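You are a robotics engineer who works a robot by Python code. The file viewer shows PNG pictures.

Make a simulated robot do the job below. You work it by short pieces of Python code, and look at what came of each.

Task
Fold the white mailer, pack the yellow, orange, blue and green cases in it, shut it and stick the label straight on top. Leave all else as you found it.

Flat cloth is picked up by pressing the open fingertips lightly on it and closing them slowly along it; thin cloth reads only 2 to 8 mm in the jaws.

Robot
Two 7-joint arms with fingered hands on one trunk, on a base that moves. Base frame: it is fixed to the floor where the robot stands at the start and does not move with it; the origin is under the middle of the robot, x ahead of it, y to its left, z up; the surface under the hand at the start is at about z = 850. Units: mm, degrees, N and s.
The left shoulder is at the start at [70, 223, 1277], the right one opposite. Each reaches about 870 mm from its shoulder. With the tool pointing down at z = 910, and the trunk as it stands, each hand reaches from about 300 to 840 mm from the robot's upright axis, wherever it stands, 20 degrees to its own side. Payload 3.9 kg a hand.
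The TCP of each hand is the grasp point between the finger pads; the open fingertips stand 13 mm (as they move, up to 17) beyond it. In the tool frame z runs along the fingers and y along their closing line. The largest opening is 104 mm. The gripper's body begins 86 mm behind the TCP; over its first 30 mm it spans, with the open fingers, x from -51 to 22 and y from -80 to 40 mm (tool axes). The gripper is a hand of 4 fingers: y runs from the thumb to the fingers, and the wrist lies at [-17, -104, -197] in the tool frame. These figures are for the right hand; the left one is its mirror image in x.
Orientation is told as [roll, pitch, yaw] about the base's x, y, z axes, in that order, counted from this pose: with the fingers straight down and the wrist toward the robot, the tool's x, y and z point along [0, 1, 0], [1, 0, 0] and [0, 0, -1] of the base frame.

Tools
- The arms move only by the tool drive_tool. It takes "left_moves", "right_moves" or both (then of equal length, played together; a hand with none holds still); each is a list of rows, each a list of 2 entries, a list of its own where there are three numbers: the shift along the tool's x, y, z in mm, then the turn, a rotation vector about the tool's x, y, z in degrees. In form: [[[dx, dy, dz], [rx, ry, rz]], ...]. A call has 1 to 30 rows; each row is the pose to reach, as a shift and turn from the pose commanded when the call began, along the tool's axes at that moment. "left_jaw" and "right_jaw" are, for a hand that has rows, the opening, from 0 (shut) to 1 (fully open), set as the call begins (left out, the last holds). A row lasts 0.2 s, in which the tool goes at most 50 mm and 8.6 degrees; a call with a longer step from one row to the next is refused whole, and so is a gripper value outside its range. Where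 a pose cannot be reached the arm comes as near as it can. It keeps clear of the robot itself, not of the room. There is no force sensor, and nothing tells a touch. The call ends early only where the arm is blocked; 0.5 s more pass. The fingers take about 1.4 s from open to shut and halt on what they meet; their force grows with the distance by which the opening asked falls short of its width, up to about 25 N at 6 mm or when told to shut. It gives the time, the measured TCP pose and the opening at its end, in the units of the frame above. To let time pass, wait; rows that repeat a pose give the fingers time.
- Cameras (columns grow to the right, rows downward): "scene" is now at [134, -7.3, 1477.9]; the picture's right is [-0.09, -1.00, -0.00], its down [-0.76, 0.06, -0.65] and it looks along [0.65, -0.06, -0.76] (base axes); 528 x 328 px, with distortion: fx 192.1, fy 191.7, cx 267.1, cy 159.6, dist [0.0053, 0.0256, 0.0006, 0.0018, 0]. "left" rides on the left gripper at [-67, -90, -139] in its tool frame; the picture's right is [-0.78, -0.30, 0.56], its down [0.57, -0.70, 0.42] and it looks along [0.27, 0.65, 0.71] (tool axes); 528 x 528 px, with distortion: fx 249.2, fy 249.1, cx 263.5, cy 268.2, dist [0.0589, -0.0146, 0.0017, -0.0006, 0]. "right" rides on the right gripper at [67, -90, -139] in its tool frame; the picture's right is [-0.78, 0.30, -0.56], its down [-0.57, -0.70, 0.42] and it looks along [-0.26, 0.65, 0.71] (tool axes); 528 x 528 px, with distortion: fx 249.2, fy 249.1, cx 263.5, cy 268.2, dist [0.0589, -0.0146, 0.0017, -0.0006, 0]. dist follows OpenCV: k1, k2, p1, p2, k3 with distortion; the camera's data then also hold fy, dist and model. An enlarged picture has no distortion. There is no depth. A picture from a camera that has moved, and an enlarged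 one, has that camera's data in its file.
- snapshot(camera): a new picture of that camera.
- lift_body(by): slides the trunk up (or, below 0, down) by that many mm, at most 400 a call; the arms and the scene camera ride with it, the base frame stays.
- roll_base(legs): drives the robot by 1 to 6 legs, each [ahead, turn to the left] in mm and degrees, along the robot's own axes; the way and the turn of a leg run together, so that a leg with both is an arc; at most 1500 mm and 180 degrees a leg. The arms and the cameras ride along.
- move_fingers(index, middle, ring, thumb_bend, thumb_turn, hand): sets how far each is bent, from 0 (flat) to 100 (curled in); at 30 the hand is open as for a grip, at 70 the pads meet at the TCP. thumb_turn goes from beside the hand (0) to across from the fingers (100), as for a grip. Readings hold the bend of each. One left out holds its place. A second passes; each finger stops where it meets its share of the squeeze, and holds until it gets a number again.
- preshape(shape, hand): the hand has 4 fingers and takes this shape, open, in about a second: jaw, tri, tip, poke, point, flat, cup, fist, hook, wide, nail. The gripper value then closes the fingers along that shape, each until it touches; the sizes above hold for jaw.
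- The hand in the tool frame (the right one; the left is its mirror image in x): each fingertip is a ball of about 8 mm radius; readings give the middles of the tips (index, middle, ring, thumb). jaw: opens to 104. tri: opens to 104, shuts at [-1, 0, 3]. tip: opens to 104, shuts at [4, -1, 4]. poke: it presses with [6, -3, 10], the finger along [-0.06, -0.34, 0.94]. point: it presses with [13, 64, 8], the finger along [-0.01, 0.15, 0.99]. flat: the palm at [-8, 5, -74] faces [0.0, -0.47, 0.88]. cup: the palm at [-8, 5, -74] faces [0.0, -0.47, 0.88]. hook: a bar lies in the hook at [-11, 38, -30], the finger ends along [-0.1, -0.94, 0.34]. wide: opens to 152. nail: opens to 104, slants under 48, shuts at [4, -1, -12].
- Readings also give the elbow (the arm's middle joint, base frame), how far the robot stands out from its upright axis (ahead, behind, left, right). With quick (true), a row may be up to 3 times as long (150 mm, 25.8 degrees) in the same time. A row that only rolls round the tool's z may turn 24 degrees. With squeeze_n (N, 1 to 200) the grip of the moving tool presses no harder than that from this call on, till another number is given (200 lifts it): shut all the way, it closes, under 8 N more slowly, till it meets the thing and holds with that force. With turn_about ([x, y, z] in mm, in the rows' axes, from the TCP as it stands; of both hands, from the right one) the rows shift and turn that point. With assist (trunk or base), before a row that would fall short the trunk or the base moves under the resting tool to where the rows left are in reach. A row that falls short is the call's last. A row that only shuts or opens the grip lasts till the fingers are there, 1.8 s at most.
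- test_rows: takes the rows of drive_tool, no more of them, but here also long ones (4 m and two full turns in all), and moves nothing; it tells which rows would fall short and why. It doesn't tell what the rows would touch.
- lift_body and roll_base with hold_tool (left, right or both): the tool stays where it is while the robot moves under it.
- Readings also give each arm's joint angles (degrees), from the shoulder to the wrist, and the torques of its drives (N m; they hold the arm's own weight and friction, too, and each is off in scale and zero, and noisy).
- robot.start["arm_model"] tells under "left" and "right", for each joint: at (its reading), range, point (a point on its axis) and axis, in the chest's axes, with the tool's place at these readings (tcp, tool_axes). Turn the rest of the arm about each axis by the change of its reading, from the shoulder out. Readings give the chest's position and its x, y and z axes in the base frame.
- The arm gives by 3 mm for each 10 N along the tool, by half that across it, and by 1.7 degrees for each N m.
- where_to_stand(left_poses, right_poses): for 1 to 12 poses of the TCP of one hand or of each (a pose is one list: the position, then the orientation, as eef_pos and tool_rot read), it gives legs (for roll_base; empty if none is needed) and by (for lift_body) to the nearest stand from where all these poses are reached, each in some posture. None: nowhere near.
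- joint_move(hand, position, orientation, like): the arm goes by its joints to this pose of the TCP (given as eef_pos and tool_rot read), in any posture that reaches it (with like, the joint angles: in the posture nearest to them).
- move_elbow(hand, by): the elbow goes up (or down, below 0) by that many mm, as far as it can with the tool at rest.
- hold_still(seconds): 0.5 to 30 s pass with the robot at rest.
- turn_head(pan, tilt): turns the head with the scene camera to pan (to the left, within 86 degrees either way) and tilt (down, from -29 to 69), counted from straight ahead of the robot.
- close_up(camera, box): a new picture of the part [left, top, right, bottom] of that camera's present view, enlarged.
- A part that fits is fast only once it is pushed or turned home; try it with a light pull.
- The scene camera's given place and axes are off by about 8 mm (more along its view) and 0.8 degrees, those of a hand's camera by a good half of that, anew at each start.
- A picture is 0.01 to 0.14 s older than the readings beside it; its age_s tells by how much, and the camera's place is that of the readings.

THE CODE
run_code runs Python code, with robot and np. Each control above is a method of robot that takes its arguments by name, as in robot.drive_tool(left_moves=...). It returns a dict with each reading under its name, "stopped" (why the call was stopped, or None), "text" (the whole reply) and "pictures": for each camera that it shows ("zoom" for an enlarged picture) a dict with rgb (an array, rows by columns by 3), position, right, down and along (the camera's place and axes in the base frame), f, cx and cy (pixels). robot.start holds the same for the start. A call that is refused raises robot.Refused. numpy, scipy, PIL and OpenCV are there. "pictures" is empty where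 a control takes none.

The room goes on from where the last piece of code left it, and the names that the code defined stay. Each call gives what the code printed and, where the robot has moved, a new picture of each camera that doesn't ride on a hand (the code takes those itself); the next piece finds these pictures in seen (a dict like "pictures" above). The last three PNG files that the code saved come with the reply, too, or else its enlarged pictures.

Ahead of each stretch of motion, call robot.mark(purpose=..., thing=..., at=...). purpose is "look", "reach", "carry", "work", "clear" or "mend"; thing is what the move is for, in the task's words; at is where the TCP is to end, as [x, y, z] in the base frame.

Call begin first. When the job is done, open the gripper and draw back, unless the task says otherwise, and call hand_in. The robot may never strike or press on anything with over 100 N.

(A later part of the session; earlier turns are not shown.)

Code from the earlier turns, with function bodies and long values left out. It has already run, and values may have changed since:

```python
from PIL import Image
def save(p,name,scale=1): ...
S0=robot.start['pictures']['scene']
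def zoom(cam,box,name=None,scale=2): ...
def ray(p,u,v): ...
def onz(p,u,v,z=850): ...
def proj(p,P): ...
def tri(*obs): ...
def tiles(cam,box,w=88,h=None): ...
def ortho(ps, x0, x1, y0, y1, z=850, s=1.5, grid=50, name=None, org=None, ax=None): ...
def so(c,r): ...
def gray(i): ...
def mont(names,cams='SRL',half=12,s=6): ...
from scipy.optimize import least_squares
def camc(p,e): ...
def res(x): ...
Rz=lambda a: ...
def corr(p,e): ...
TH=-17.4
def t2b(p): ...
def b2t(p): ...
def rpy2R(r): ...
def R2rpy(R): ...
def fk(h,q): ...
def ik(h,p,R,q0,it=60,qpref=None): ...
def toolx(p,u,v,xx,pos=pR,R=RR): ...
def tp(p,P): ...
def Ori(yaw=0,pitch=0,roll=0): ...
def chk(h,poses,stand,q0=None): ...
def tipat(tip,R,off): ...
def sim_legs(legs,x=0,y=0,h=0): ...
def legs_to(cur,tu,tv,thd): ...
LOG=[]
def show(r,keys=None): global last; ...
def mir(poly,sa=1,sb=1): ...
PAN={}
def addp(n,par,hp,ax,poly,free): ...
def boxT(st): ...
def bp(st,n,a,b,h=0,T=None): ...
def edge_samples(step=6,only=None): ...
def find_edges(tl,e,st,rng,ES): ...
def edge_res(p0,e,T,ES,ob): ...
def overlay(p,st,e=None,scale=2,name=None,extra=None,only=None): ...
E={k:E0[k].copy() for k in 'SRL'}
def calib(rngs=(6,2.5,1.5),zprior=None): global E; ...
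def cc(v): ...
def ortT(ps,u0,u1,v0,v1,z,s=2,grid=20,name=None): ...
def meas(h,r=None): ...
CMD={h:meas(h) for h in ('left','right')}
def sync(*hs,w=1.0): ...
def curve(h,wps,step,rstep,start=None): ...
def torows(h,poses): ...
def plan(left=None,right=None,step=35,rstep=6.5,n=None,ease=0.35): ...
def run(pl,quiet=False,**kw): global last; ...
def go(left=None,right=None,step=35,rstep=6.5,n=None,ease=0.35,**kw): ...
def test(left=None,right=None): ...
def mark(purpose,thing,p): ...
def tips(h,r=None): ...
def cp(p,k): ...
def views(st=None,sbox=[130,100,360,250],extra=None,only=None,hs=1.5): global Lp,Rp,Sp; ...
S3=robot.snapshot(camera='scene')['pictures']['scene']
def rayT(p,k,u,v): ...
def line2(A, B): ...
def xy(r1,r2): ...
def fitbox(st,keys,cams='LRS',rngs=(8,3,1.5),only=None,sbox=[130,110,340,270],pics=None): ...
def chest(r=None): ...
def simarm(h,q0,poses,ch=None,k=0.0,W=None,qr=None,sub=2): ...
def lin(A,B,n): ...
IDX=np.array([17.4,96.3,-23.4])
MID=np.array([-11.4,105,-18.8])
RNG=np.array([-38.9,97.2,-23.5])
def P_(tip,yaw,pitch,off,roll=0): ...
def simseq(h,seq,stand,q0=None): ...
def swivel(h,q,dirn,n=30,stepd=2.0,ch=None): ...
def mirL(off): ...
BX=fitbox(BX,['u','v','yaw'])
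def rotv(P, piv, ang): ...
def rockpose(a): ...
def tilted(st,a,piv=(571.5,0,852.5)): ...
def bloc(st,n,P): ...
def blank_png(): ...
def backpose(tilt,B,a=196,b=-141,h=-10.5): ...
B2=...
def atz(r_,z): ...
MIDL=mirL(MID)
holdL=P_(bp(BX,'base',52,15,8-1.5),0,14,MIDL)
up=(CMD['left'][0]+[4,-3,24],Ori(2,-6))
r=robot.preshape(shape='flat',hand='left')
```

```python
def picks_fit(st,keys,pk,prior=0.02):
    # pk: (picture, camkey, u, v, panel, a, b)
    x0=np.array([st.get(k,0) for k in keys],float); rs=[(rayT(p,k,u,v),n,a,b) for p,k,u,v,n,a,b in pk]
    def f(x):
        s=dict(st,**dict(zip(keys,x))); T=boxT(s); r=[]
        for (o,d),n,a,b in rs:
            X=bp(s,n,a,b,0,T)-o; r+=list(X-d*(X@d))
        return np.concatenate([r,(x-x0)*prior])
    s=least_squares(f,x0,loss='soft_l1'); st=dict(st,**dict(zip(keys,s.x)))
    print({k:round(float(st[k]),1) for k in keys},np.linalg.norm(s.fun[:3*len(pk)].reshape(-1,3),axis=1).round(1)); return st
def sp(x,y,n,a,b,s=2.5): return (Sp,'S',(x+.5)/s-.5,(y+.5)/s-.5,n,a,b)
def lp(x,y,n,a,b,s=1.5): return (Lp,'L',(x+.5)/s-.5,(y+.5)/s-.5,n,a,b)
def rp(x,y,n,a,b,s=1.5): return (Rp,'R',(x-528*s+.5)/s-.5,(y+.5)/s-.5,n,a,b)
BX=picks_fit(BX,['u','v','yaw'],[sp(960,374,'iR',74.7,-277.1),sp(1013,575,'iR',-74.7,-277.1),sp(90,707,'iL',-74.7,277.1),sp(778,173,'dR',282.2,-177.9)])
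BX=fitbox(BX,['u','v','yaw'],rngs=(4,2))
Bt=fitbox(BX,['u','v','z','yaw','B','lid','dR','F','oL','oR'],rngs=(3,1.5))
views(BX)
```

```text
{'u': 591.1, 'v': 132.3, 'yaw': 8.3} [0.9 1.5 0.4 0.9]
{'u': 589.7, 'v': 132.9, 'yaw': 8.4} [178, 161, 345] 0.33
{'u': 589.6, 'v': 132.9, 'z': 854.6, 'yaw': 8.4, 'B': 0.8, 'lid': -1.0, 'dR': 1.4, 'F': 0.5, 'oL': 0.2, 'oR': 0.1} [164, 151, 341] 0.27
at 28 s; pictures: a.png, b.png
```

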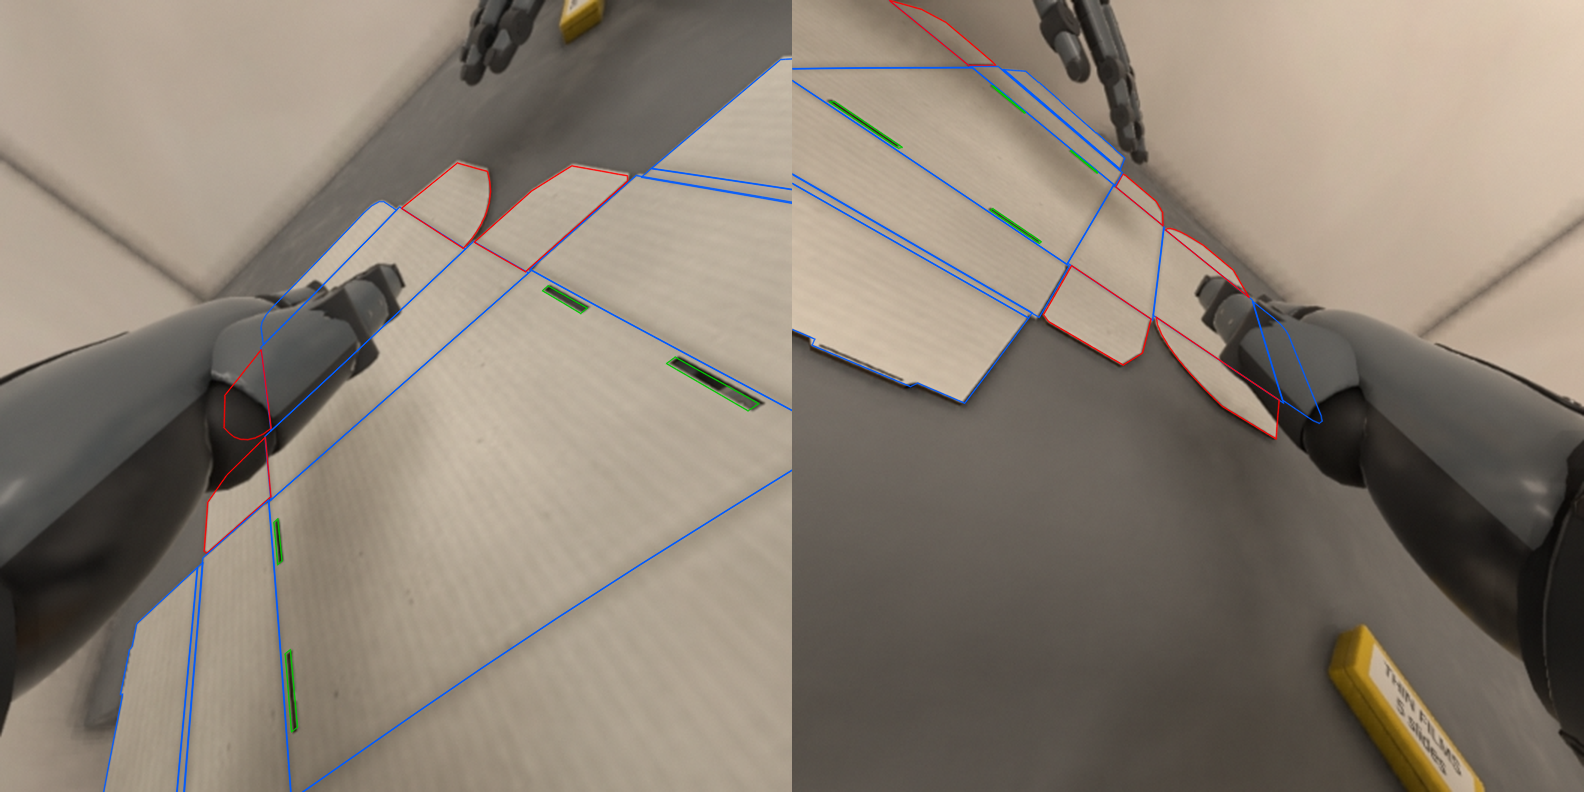

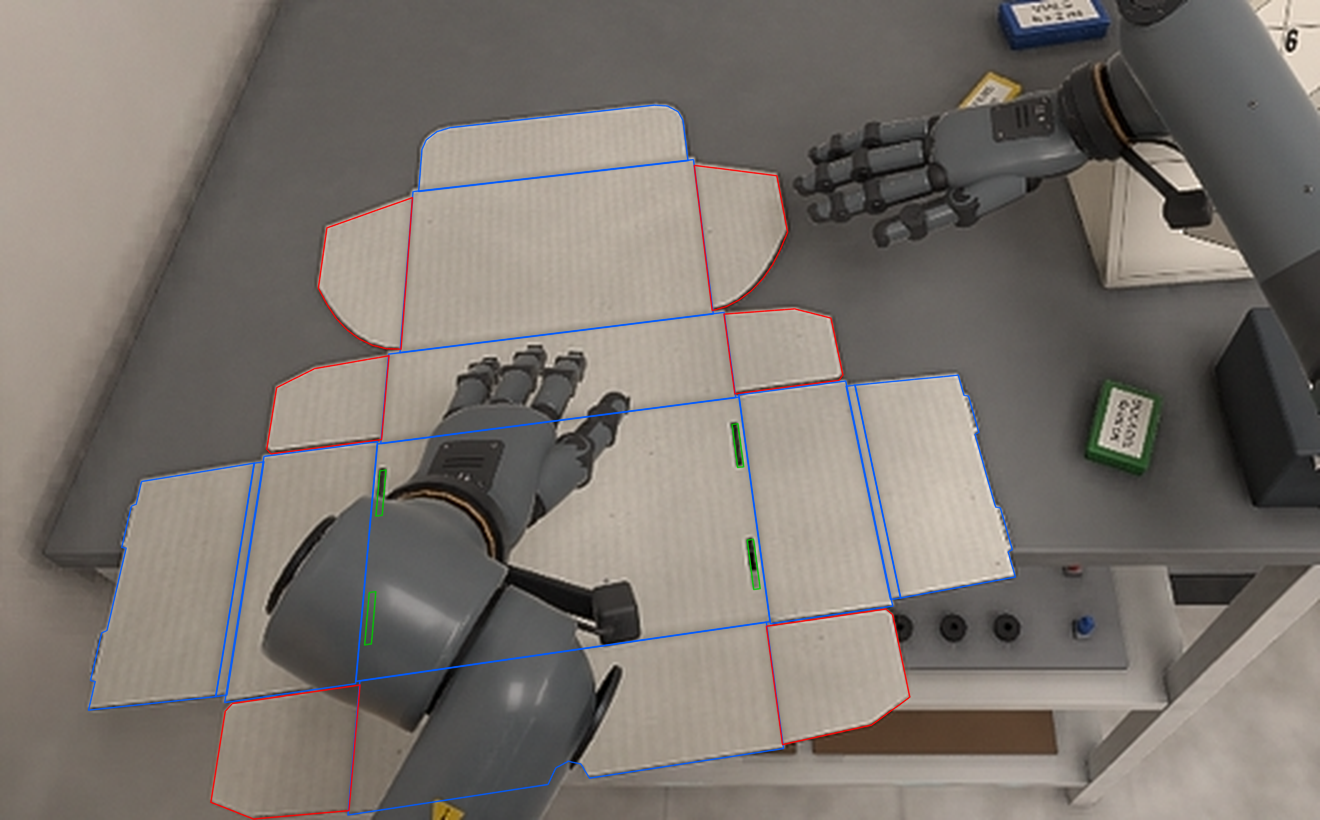

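```python
sync('left',w=0.5); sync('right',w=0.5)
pc=bp(BX,'base',4,3,0); mark('mend','white mailer',[pc[0],pc[1],863])
r=robot.preshape(shape='jaw',hand='left'); show(r)
r=go(left=[([pc[0],pc[1],874],Ori(8.4,-1.5)),([pc[0],pc[1],862.5],Ori(8.4,-1.5))],step=6,n=7,left_jaw=0.87)
print(r['left_fingertips'],r['left_joint torques'],r['stands out']); print(tips('left').round(1))
zoom('right',[130,0,262,132],'a.png',1.6)
```

```text
t=28.8 stopped=None
 left: p=[577.4 133.6 894.2] rpy=[ 0.2 -5.9  2. ] w=98.6 jaw bend=[29.0, 28.0, 27.0, 33.0, 93.0] q=[-29  14 -34 133 -25 -64  32] el=[ 132.  248. 1014.]
 right: p=[ 804.3 -124.6  877.4] rpy=[ -0.1 -15.4  87.5] w=0.0 flat bend=[0.0, 0.0, 0.0, 70.0, 0.0] q=[ 37  21 -16  64  80 -79 -75] el=[ 464. -318. 1079.]
 base=[187.4 -20.7] hd=0.6 chest z=1276.8
t=30.5 stopped=None
 left: p=[593.8 137.1 865.5] rpy=[ 0.  -1.4  8.6] w=91.8 jaw bend=[35.0, 35.0, 35.0, 35.0, 98.0] q=[-23  13 -33 125 -24 -69  39] el=[ 160.  246. 1001.]
 right: p=[ 804.8 -123.8  878.3] rpy=[ -0.1 -15.4  87.5] w=0.0 flat bend=[0.0, 0.0, 0.0, 70.0, 0.0] q=[ 37  21 -16  64  80 -79 -75] el=[ 464. -318. 1079.]
 base=[187.4 -20.7] hd=0.6 chest z=1277.8
 dev left [0.5 0.7 3. ] [-0.   0.1  0.2]
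[[-12.1, 53.2, 3.8], [10.9, 52.5, 4.0], [34.2, 53.1, -0.4], [-0.1, -54.6, 2.9]] [2.36, -0.8, 0.62, 6.94, -0.6, 0.11, -0.04] [670.0, 239.0, 332.0, 369.0]
[[648.2 133.1 863. ]
 [644.1 155.8 862.8]
 [641.1 178.9 867.2]
 [539.9 128.9 861.3]]
at 30 s; pictures: scene, a.png
```

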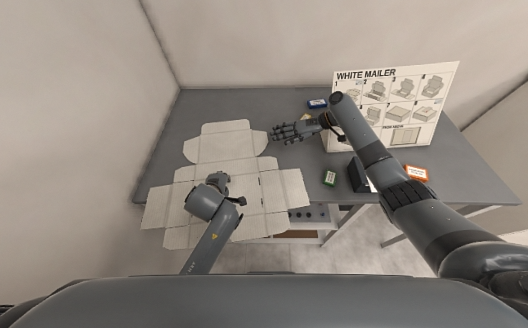

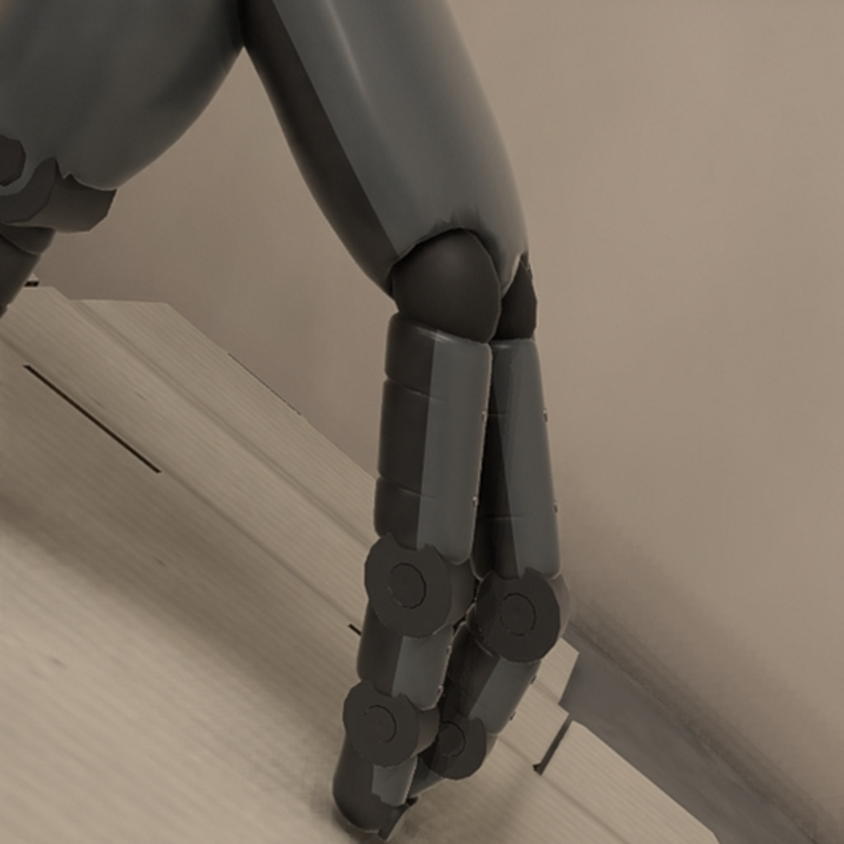

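```python
mark('work','white mailer',[594,130,863])
Rr=Ori(78,-14)
r=go(left=[([594,130,862.8],Ori(-1,-1.5))],right=[(tipat([790,-92,905],Rr,IDX),Rr)],n=6,ease=0.7)
print(tips('left').round(1))
BX.update(u=590,v=127,yaw=0); BX=fitbox(BX,['u','v','yaw'],rngs=(10,5,2))
print(bloc(BX,'base',tips('left')).round(1))
views(BX)
```

```text
!! time: 32.6
left_eef_pos: [604.6, -55.9, 865.6]
left_tool_rot: [-0.8, -1.4, -13.6]
left_gripper_width: 90.6
left_shape: jaw
left_bend: [35.0, 35.0, 35.0, 36.0, 98.0]
left_fingertips: [[-12.1, 53.2, 3.8], [10.9, 52.5, 4.0], [34.2, 53.1, -0.4], [-0.1, -54.6, 2.9]]
left_joint angles: [-23.7, 10.6, -31.7, 126.0, -20.8, -66.9, 31.8]
left_joint torques: [3.07, -0.24, 0.22, 8.61, -1.1, 0.57, 0.05]
left_elbow: [219.0, 178.0, 1004.9]
right_eef_pos: [714.0, -386.5, 867.7]
right_tool_rot: [0.1, -14.6, 64.9]
right_gripper_width: 0.0
right_shape: flat
right_bend: [0.0, 0.0, 0.0, 70.0, 0.0]
right_fingertips:
t=32.6 stopped=stopped in row 5 (left hand): the arm was blocked; the commanded pose is now the measured one
 left: p=[593.7 127.5 865.6] rpy=[-0.8 -1.4  3.8] w=90.6 jaw bend=[35.0, 35.0, 35.0, 36.0, 98.0] q=[-24  11 -32 126 -21 -67  32] el=[ 156.  235. 1005.]
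 right: p=[ 796.9 -155.3  867.7] rpy=[  0.1 -14.6  82.3] w=0.0 flat bend=[0.0, 0.0, 0.0, 70.0, 0.0] q=[ 32  24 -14  70  78 -78 -72] el=[ 447. -333. 1068.]
 base=[187.5 -20.7] hd=0.5 chest z=1277.4
 dev left [-0.3 -2.5  2.8] [-0.8  0.1  4.8]
 dev right [ 8.1 26.2  8.7] [ 0.6 -0.   4.3]
[[647.6 118.9 863.3]
 [645.4 141.8 862.7]
 [644.4 165.1 866.8]
 [539.3 123.7 861.4]]
{'u': 590.0, 'v': 132.8, 'yaw': 8.1} [106, 87, 183] 0.23
[[ 54.3 -21.7   8.6]
 [ 55.3   1.    8. ]
 [ 57.6  24.   12.1]
 [-50.9  -1.8   6.7]]
at 33 s; pictures: scene, a.png, b.png
```

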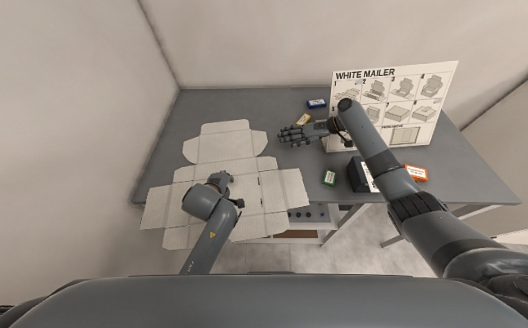

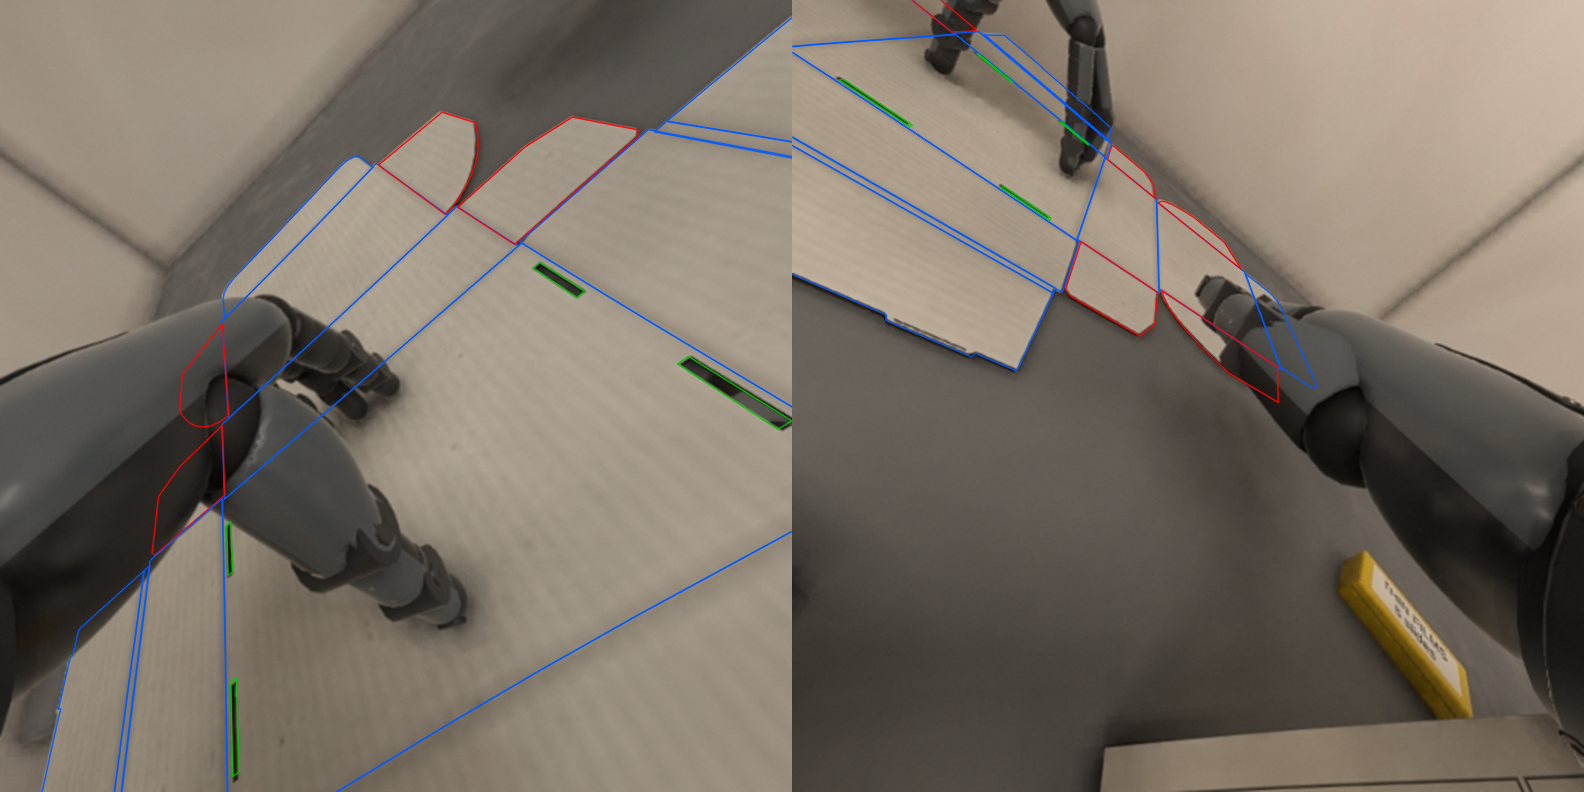

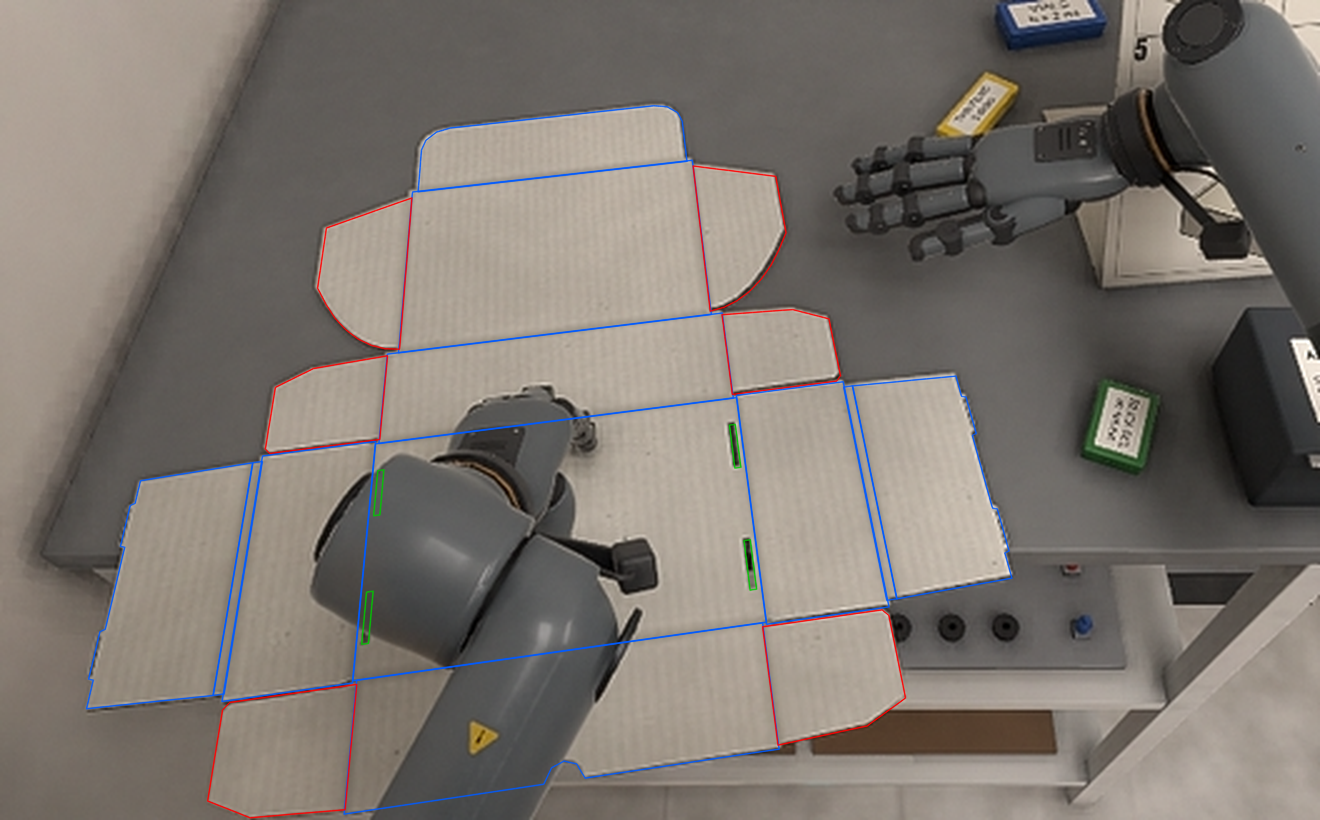

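```python
def basepose(r=None):
    x=(r or last)['robot x, y, heading']; return np.array(x,float)
cur=basepose(); goal=np.array([*t2b([100,-110,0])[:2],10+TH])
f=lambda z: sim_legs([[z[0],0],[z[1],-56],[z[1],goal[2]-cur[2]+56]],*cur)[:2]-goal[:2]
z=least_squares(f,[-200,80]).x; legs=[[round(z[0],1),0],[round(z[1],1),-56],[round(z[1],1),round(goal[2]-cur[2]+56,1)]]; print(legs)
mark('mend','left elbow clear of the door',[480,100,925])
r=robot.lift_body(by=60); show(r)
r=robot.roll_base(legs=[[float(a),float(b)] for a,b in legs]); show(r); print(r['stands out'])
sync()
views(BX,sbox=[170,80,420,250])
```

```text
[[np.float64(-272.7), 0], [np.float64(107.4), -56], [np.float64(107.4), np.float64(65.5)]]
t=33.9 stopped=None
 left: p=[594.4 129.8 924.4] rpy=[-0.9 -1.4  3.9] w=90.9 jaw bend=[35.0, 35.0, 35.0, 36.0, 98.0] q=[-24  11 -32 126 -21 -67  32] el=[ 153.  237. 1064.]
 right: p=[ 797.8 -152.4  928.8] rpy=[  0.2 -14.5  82.4] w=0.0 flat bend=[0.0, 0.0, 0.0, 70.0, 0.0] q=[ 32  24 -14  70  78 -78 -71] el=[ 447. -335. 1128.]
 base=[187.4 -20.7] hd=0.6 chest z=1336.6
t=41.3 stopped=None
 left: p=[479.1 110.  925.7] rpy=[-0.9 -1.5 13.8] w=90.9 jaw bend=[35.0, 35.0, 35.0, 36.0, 98.0] q=[-24  11 -32 126 -21 -67  32] el=[  27.  140. 1065.]
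 right: p=[ 726.7 -133.5  929.1] rpy=[  0.2 -14.5  92.5] w=0.0 flat bend=[0.0, 0.0, 0.0, 70.0, 0.0] q=[ 32  24 -14  71  78 -78 -71] el=[ 410. -374. 1126.]
 base=[ 102.2 -111.7] hd=10.3 chest z=1335.8
[669.0, 239.0, 322.0, 387.0]
at 41 s; pictures: scene, a.png, b.png
```

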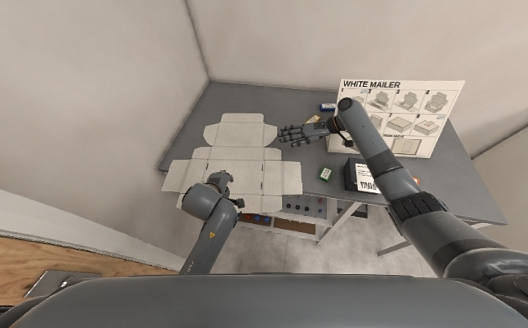

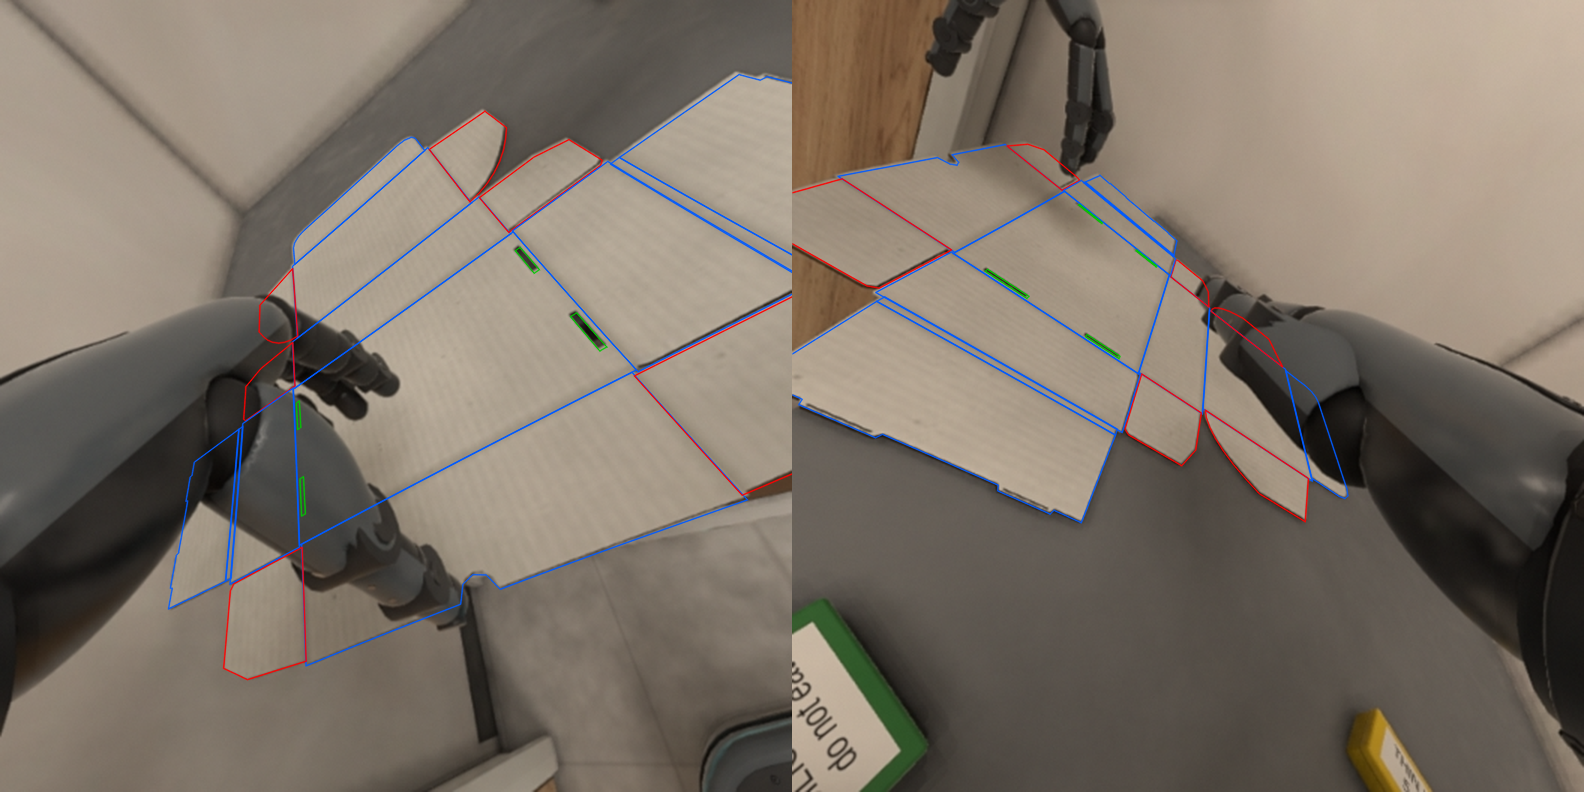

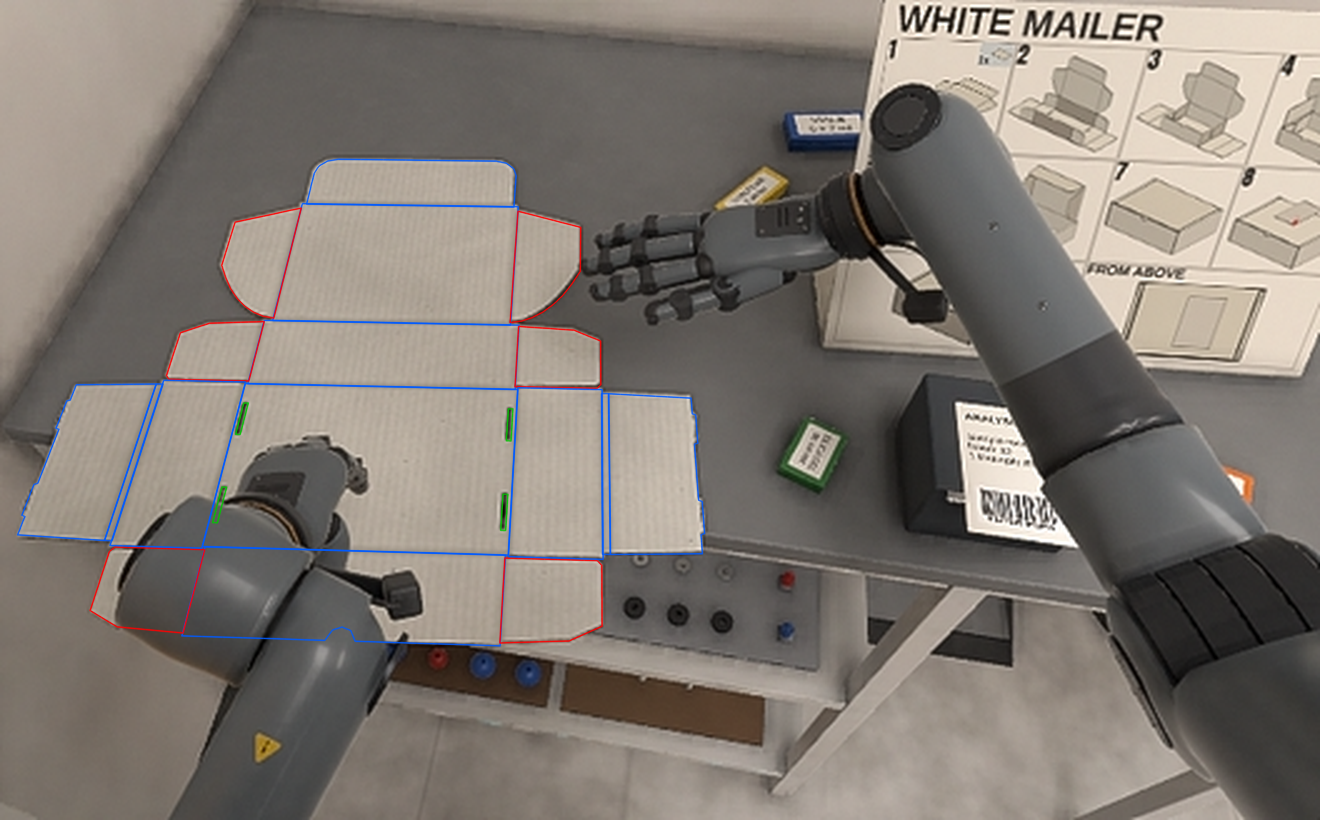

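```python
from matplotlib.path import Path as MPath
```

```text
Traceback (most recent call last):
  File "code39", line 2, in <module>
    from matplotlib.path import Path as MPath
ModuleNotFoundError: No module named 'matplotlib'
at 41 s; pictures: none, as the robot has not moved
```

```python
FLAT_T=np.array([IDX,MID,RNG,[41.1,56,-47.6]])
def jaw_t(j):
    y=8+52*j; return np.array([[7+5*j,y,4-j*j],[-11,y,4.5],[-30-5*j,y,0],[0,-y-.5,3-2*j*j]])
def chain(M,T):
    L=np.array([46,28,23.]); d=T[1:]-M[1:]; D=min(np.linalg.norm(d),L.sum()-1e-3)
    dl=np.linspace(0,1.9,60); A=np.stack([0*dl,dl,1.7*dl],1); V=np.stack([(L*np.cos(A)).sum(1),(L*np.sin(A)).sum(1)],1)
    k=np.abs(np.linalg.norm(V,axis=1)-D).argmin(); a0=np.arctan2(d[1],d[0])-np.arctan2(V[k,1],V[k,0])
    P1=M[1:]+L[0]*np.array([np.cos(a0),np.sin(a0)]); P2=P1+L[1]*np.array([np.cos(a0+A[k,1]),np.sin(a0+A[k,1])])
    return np.array([M[0]+(T[0]-M[0])*.47,*P1]),np.array([M[0]+(T[0]-M[0])*.76,*P2])
def hand_spheres(h,T):
    """T: tips in right-hand convention"""
    S=[]
    def seg(nm,A,B,r1,r2,n):
        for f in np.linspace(0,1,n): S.append((nm,np.array(A)*(1-f)+np.array(B)*f,r1*(1-f)+r2*f))
    for nm,M,t in zip(('idx','mid','rng'),([11,12,-72],[-11,17,-68],[-33,12,-72]),T[:3]):
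        M=np.array(M,float); P1,P2=chain(M,np.array(t,float))
        seg(nm+'1',M,P1,11,10.5,7); seg(nm+'2',P1,P2,10.5,9.5,5); seg(nm+'3',P2,t,9,8.2,5)
        seg('palm',M,[-17+(M[0]+11)*.6,-52,-125],14,20,8)
    t=np.array(T[3],float)
    if t[0]>25: MC,IP,CM=np.array([45,8,-75.]),np.array([44,33,-60.]),np.array([15,-32,-97.])
    else:
        CM=np.array([3,-24,-90.]); MC=np.array([2,-42+(t[1]+60)*.28,-48]); IP=np.array([0,-55+(t[1]+60)*.62,-20])
    seg('th1',CM,MC,17,13,6); seg('th2',MC,IP,13,11,5); seg('th3',IP,t,10,8.5,5)
    seg('wrist',[-17,-80,-165],[-17,-135,-238],42,44,6); seg('cam',[20,-75,-155],[70,-98,-148],8,8,4); S.append(('cam',np.array([70,-98,-148.]),24))
    seg('wr6',[-17,-104,-197],[75,-104,-197],42,38,4)
    m=np.array([-1,1,1]) if h=='left' else np.ones(3)
    return [s[0] for s in S],np.array([s[1]*m for s in S]),np.array([s[2] for s in S])
def poly_dist(P,poly):
    A=poly[:,:2]; B=np.roll(A,-1,0); d=B-A; w=P[:,None,:2]-A[None]
    t=np.clip((w*d).sum(2)/(d*d).sum(1),0,1); e=np.linalg.norm(w-t[...,None]*d,axis=2).min(1)
    cr=((A[None,:,1]>P[:,None,1])!=(B[None,:,1]>P[:,None,1]))&(P[:,None,0]<A[None,:,0]+(P[:,None,1]-A[None,:,1])*d[None,:,0]/np.where(d[:,1]==0,1e-9,d[:,1])[None])
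    e[cr.sum(1)%2==1]=0
    return np.hypot(e,P[:,2]+0.85)-0.85
def clear(h,pose,T,st,thr=6,skip=()):
    N_,C,Rr_=hand_spheres(h,T); C=pose[0]+C@pose[1].T; out={}
    if st:
        TT=boxT(st)
        for n,p in PAN.items():
            if n in skip: continue
            R,t=TT[n]; d=poly_dist((C-t)@np.linalg.inv(R).T,p['poly'])*st['scale']-Rr_; k=d.argmin()
            if d[k]<thr: out[n]=f"{N_[k]}:{d[k]:.0f}"
    d=np.hypot(np.maximum(571-C[:,0],0),np.maximum(C[:,2]-852.8,0))-Rr_; k=d.argmin()
    if d[k]<thr: out['table']=f"{N_[k]}:{d[k]:.0f}"
    A_,B_,D_=np.array([785,-255,851.]),np.array([932,-241,1115.]),np.array([816,-668,857.])
    e1=(B_-A_)/np.linalg.norm(B_-A_); e2=(D_-A_)/np.linalg.norm(D_-A_); Q=C-A_
    near=A_+np.clip(Q@e1,0,303)[:,None]*e1+np.clip(Q@e2,0,415)[:,None]*e2; d=np.linalg.norm(C-near,axis=1)-Rr_; k=d.argmin()
    if d[k]<thr+10: out['sheet']=f"{N_[k]}:{d[k]:.0f}"
    for nm,cen,hs in OBS:
        d=np.linalg.norm(np.maximum(np.abs(C-cen)-hs,0),axis=1)-Rr_; k=d.argmin()
        if d[k]<thr+5: out[nm]=f"{N_[k]}:{d[k]:.0f}"
    return out
OBS=[('green',np.array([660,-243,865.]),np.array([38,28,13])),('disp',np.array([660,-410,895.]),np.array([72,58,43]))]
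def hh(pl,Tl,pr,Tr):
    n1,C1,r1=hand_spheres('left',Tl); n2,C2,r2=hand_spheres('right',Tr)
    d=np.linalg.norm((pl[0]+C1@pl[1].T)[:,None]-(pr[0]+C2@pr[1].T)[None],axis=2)-r1[:,None]-r2[None]; i,j=np.unravel_index(d.argmin(),d.shape)
    return f"{n1[i]}-{n2[j]}:{d[i,j]:.0f}"
def bdir(st,yaw,pitch=0,roll=0): return Ori(st['yaw']+yaw,pitch,roll)
def Pb(st,n,a,b,h,off,yaw,pitch,roll=0):
    R=bdir(st,yaw,pitch,roll); return (tipat(bp(st,n,a,b,h),R,off),R)
holdF=Pb(BX,'base',18,15,7.8,np.zeros(3),0,-1.5)
def frontpose(F,r=54,b=-85,gap=0):
    f=np.clip(F/110,0,1); return Pb(dict(BX,F=F),'F',-80.5-r,b,-10.2-gap,RNG,68-6*f,-26+20*f)
for F in (0,30,60,90,110,125): print(F,clear('right',frontpose(F),FLAT_T,dict(BX,F=F)),clear('left',holdF,jaw_t(.87),dict(BX,F=F),skip=('base',)),hh(holdF,jaw_t(.87),frontpose(F),FLAT_T))
pre=Pb(BX,'base',-215,-110,-22,RNG,68,-26); via=Pb(BX,'base',-190,-150,50,RNG,72,-20)
simseq('right',[('via',via),('pre',pre)]+[(str(F),frontpose(F)) for F in (0,60,120)],None); simseq('left',[('hold',holdF)],None)
test(left=[holdF],right=[via,pre,frontpose(0),frontpose(60),frontpose(120)])
```

```text
0 {'F': 'rng2:-4', 'eFR': 'rng2:-4'} {'B': 'mid3:2', 'table': 'mid3:-2'} th3-rng3:127
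30 {'F': 'rng3:0', 'eFR': 'rng2:2'} {'B': 'mid3:2', 'table': 'mid3:-2'} cam-rng3:115
60 {'F': 'rng3:0'} {'B': 'mid3:2', 'table': 'mid3:-2'} cam-rng3:88
90 {'F': 'rng3:0'} {'B': 'mid3:2', 'table': 'mid3:-2'} cam-rng3:72
110 {'F': 'rng3:0'} {'B': 'mid3:2', 'table': 'mid3:-2'} cam-mid2:67
125 {'F': 'rng3:0'} {'F': 'th1:3', 'B': 'mid3:2', 'table': 'mid3:-2'} cam-mid2:68
  via      q=[-38  26 -26 128  57 -49 -68] el=[  64. -443. 1115.] e=0
  pre      q=[-34  22 -34 110  72 -33 -86] el=[  74. -425. 1100.] e=0
  0        q=[-22  18 -35 106  64 -35 -73] el=[ 130. -402. 1069.] e=0
  60       q=[-26  14 -37 120  30 -48 -45] el=[ 105. -380. 1071.] e=0
  120      q=[-16  10 -37 118  19 -61 -30] el=[ 156. -355. 1053.] e=0
  hold     q=[  0  12 -24  98  -6 -58  27] el=[ 149.  174. 1050.] e=0
every row is in reach
left fingertips at the last pose, as now bent (base frame): [[673.0, -58.0, 859.0], [677.0, -35.0, 859.0], [681.0, -12.0, 863.0], [570.0, -29.0, 857.0]]
right fingertips at the last pose, as now bent (base frame): [[482.0, -91.0, 906.0], [511.0, -99.0, 903.0], [528.0, -124.0, 906.0], [438.0, -110.0, 925.0]]
at 41 s; pictures: scene
```

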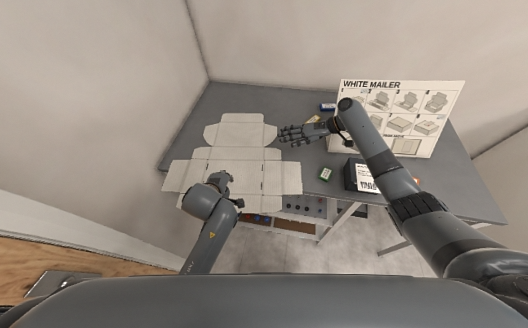

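```python
def frontpose(F,r=54,b=-80,gap=0):
    f=np.clip(F/110,0,1); return Pb(dict(BX,F=F),'F',-80.5-r,b,-10.2-gap,RNG,60+2*f,-26+20*f)
pre=Pb(BX,'base',-180,-100,-20,RNG,60,-26); via=Pb(BX,'base',-185,-135,55,RNG,66,-20)
hover=(holdF[0]+[0,0,22],holdF[1])
def check(pl,st,TL=None,TR=None,skipL=(),skipR=(),thr=5):
    n=len(next(iter(pl.values())))
    for i in range(n):
        s=st[i] if isinstance(st,list) else st
        L=pl['left'][i] if 'left' in pl else CMD['left']; R=pl['right'][i] if 'right' in pl else CMD['right']
        tl=TL if TL is not None else mirL(np.array(last['left_fingertips'])); tr=TR if TR is not None else np.array(last['right_fingertips'])
        if isinstance(tl,list): tl=tl[i]
        if isinstance(tr,list): tr=tr[i]
        a=clear('left',L,tl,s,thr,skipL); b=clear('right',R,tr,s,thr,skipR); c=hh(L,tl,R,tr)
        if a or b or float(c.split(':')[1])<35: print(i,'L',a,'R',b,c)
    for h in pl:
        o=simarm(h,last[h+'_joint angles'],pl[h],k=0.01,sub=1); print(h,'q',o[-1][0].round(),'el',o[-1][1].round(),'max v',round(max(x[1][1] for x in o)),'err',round(max(x[2] for x in o)))
pl=plan(left=[hover,holdF],right=[via,pre,frontpose(0,gap=8)],step=38)
check(pl,BX)
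mark('reach','white mailer',frontpose(0)[0])
r=run(pl); print(r['left_joint torques'],r['right_joint torques'],r['stands out']); print(bloc(BX,'base',tips('left')).round(1),bloc(BX,'base',tips('right')).round(1))
views(BX,sbox=[150,110,340,250])
```

```text
15 L {'base': 'th3:3'} R {} th3-rng3:150
16 L {'base': 'th3:-5', 'B': 'idx3:2', 'table': 'mid3:-1'} R {'F': 'rng2:4'} th3-rng3:124
left q [ -0.  12. -24.  98.  -6. -58.  27.] el [ 149.  176. 1051.] max v 177 err 0
right q [-26.  15. -38. 104.  56. -25. -67.] el [ 108. -388. 1072.] max v -388 err 0
t=45.8 stopped=None
 left: p=[606.3 149.2 863.7] rpy=[-0.2 -1.5  8.1] w=90.7 jaw bend=[35.0, 35.0, 35.0, 36.0, 98.0] q=[  0  14 -25  98  -5 -58  29] el=[ 150.  187. 1052.]
 right: p=[400.7 -23.4 771.6] rpy=[  0.  -26.   68.2] w=0.0 flat bend=[0.0, 0.0, 2.0, 70.0, 0.0] q=[-28  12 -36 104  56 -29 -71] el=[ 100. -374. 1072.]
 base=[ 102.2 -111.7] hd=10.2 chest z=1335.8
 dev left [ 0.4 -1.2  1.2] [-0.2 -0.  -0. ]
 dev right [-1.1  0.3 -0.8] [-0.  -0.   0.1]
[6.88, 0.95, 1.56, 6.56, -0.49, 0.13, -0.01] [2.01, -2.38, 0.08, 8.47, 0.15, 0.51, 0.24] [617.0, 239.0, 348.0, 324.0]
[[ 70.8   1.8   6.7]
 [ 70.1  24.5   6.4]
 [ 70.6  47.5  10.6]
 [-35.6  13.7   4.7]] [[-183.9  -53.3  -19.2]
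 [-154.1  -58.3  -18.9]
 [-136.6  -80.2  -20.8]
 [-227.4  -80.7  -15.5]]
at 46 s; pictures: scene, a.png, b.png
```

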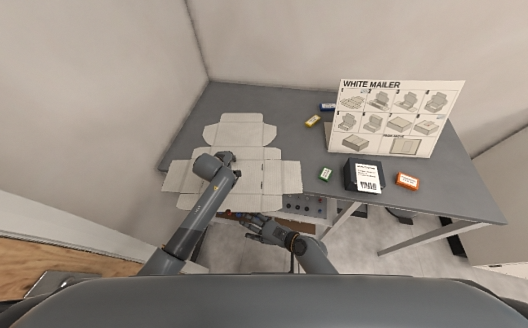

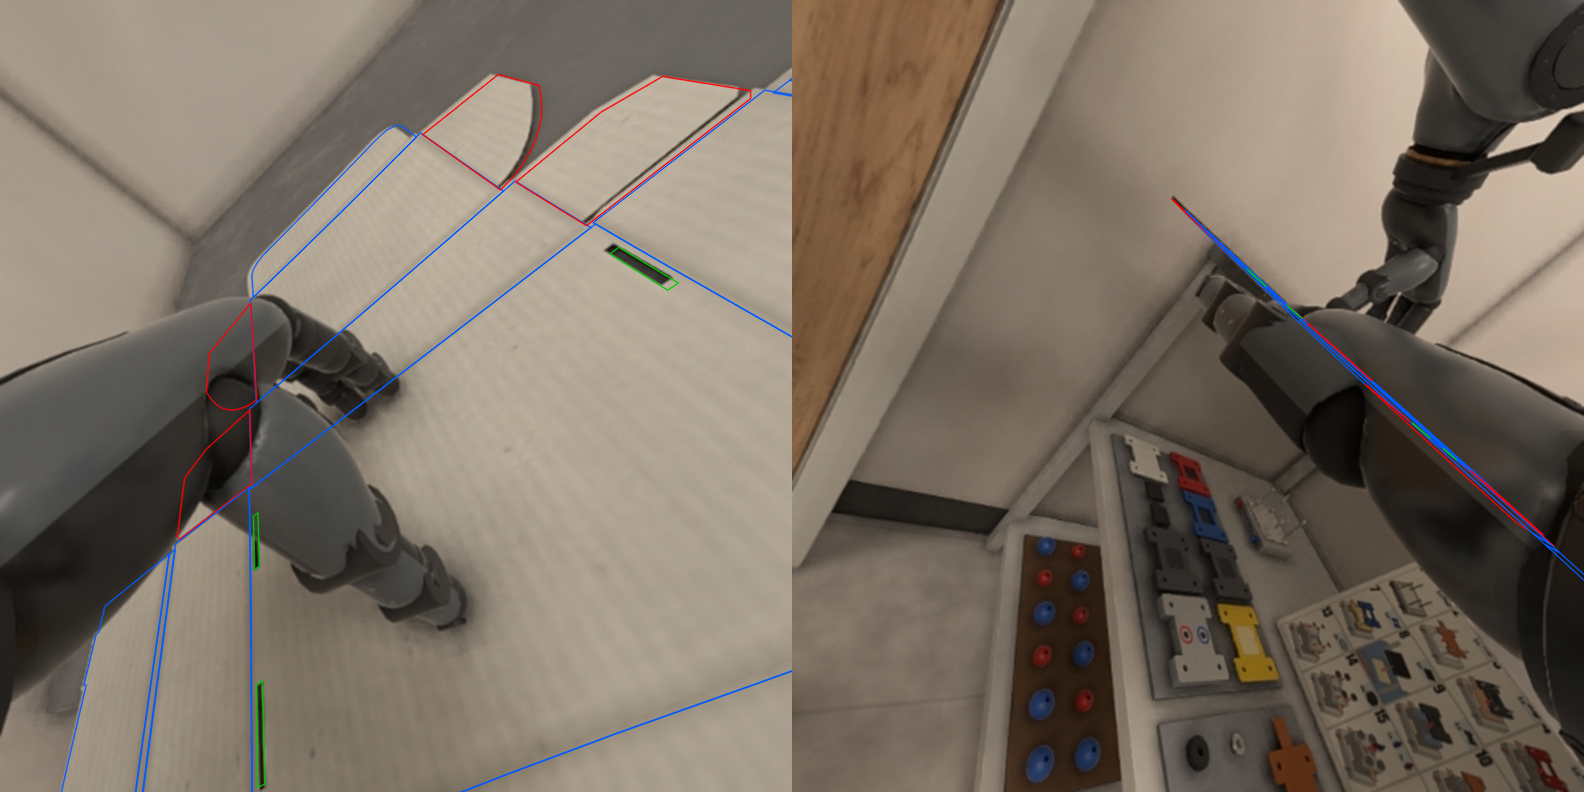

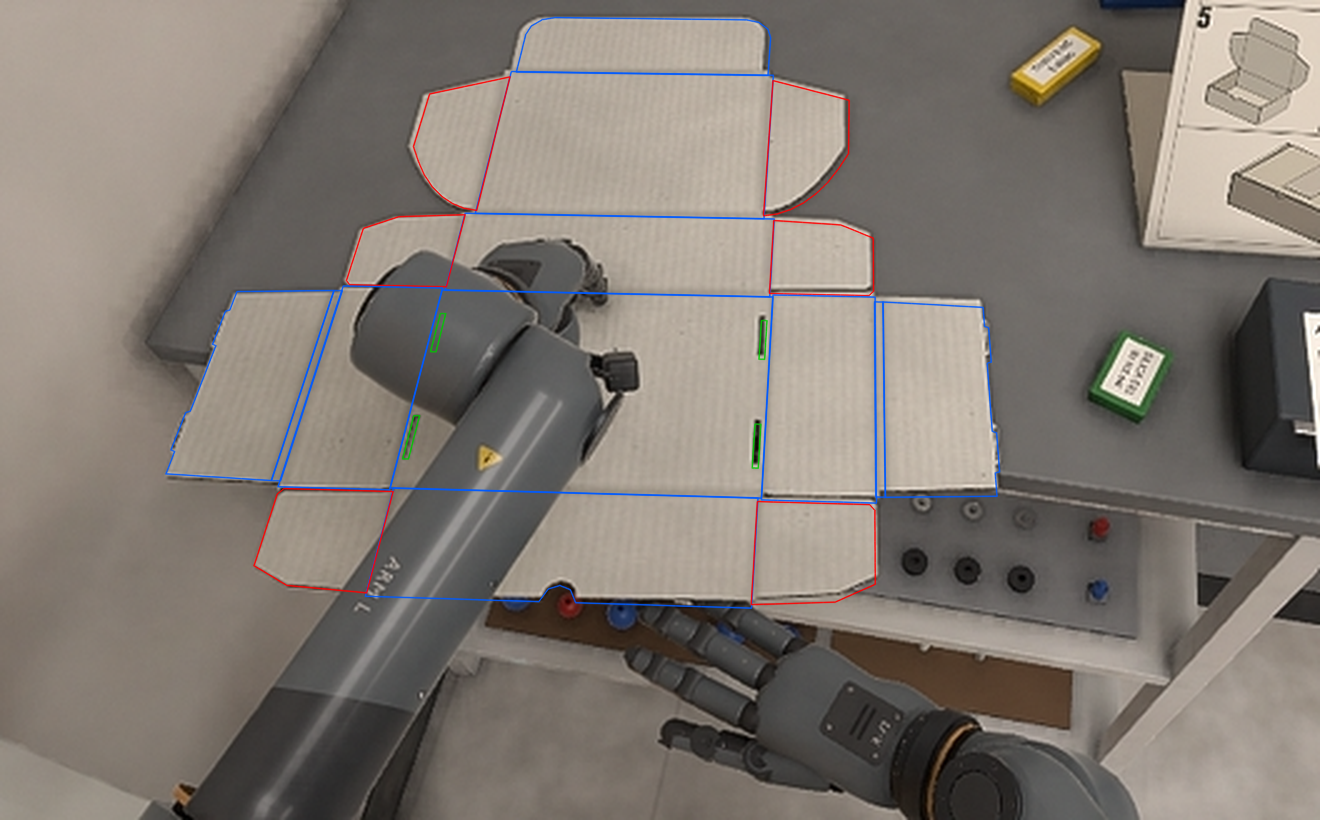

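```python
print(last['right_fingertips'],last['left_fingertips'])
BX=fitbox(BX,['u','v','yaw'],cams='LS',rngs=(5,2),sbox=[150,110,340,250])
p=zoom('scene',[222,185,285,225]); tp_=tips('right')
overlay(p,BX,E['S'],2,'a.png',extra=[[t,t+[0,0,.5]] for t in tp_])
p=zoom('right',[250,125,410,285]); overlay(p,None,E['R'],2,'b.png');
```

```text
[[16.8, 95.8, -24.0], [-11.9, 105.5, -19.6], [-38.4, 95.3, -22.4], [41.1, 56.0, -47.6]] [[-12.1, 53.2, 3.8], [10.9, 52.5, 4.0], [34.2, 53.1, -0.4], [-0.1, -54.6, 2.9]]
{'u': 591.8, 'v': 133.1, 'yaw': 9.0} [89, 358] 0.38
at 46 s; pictures: a.png, b.png
```

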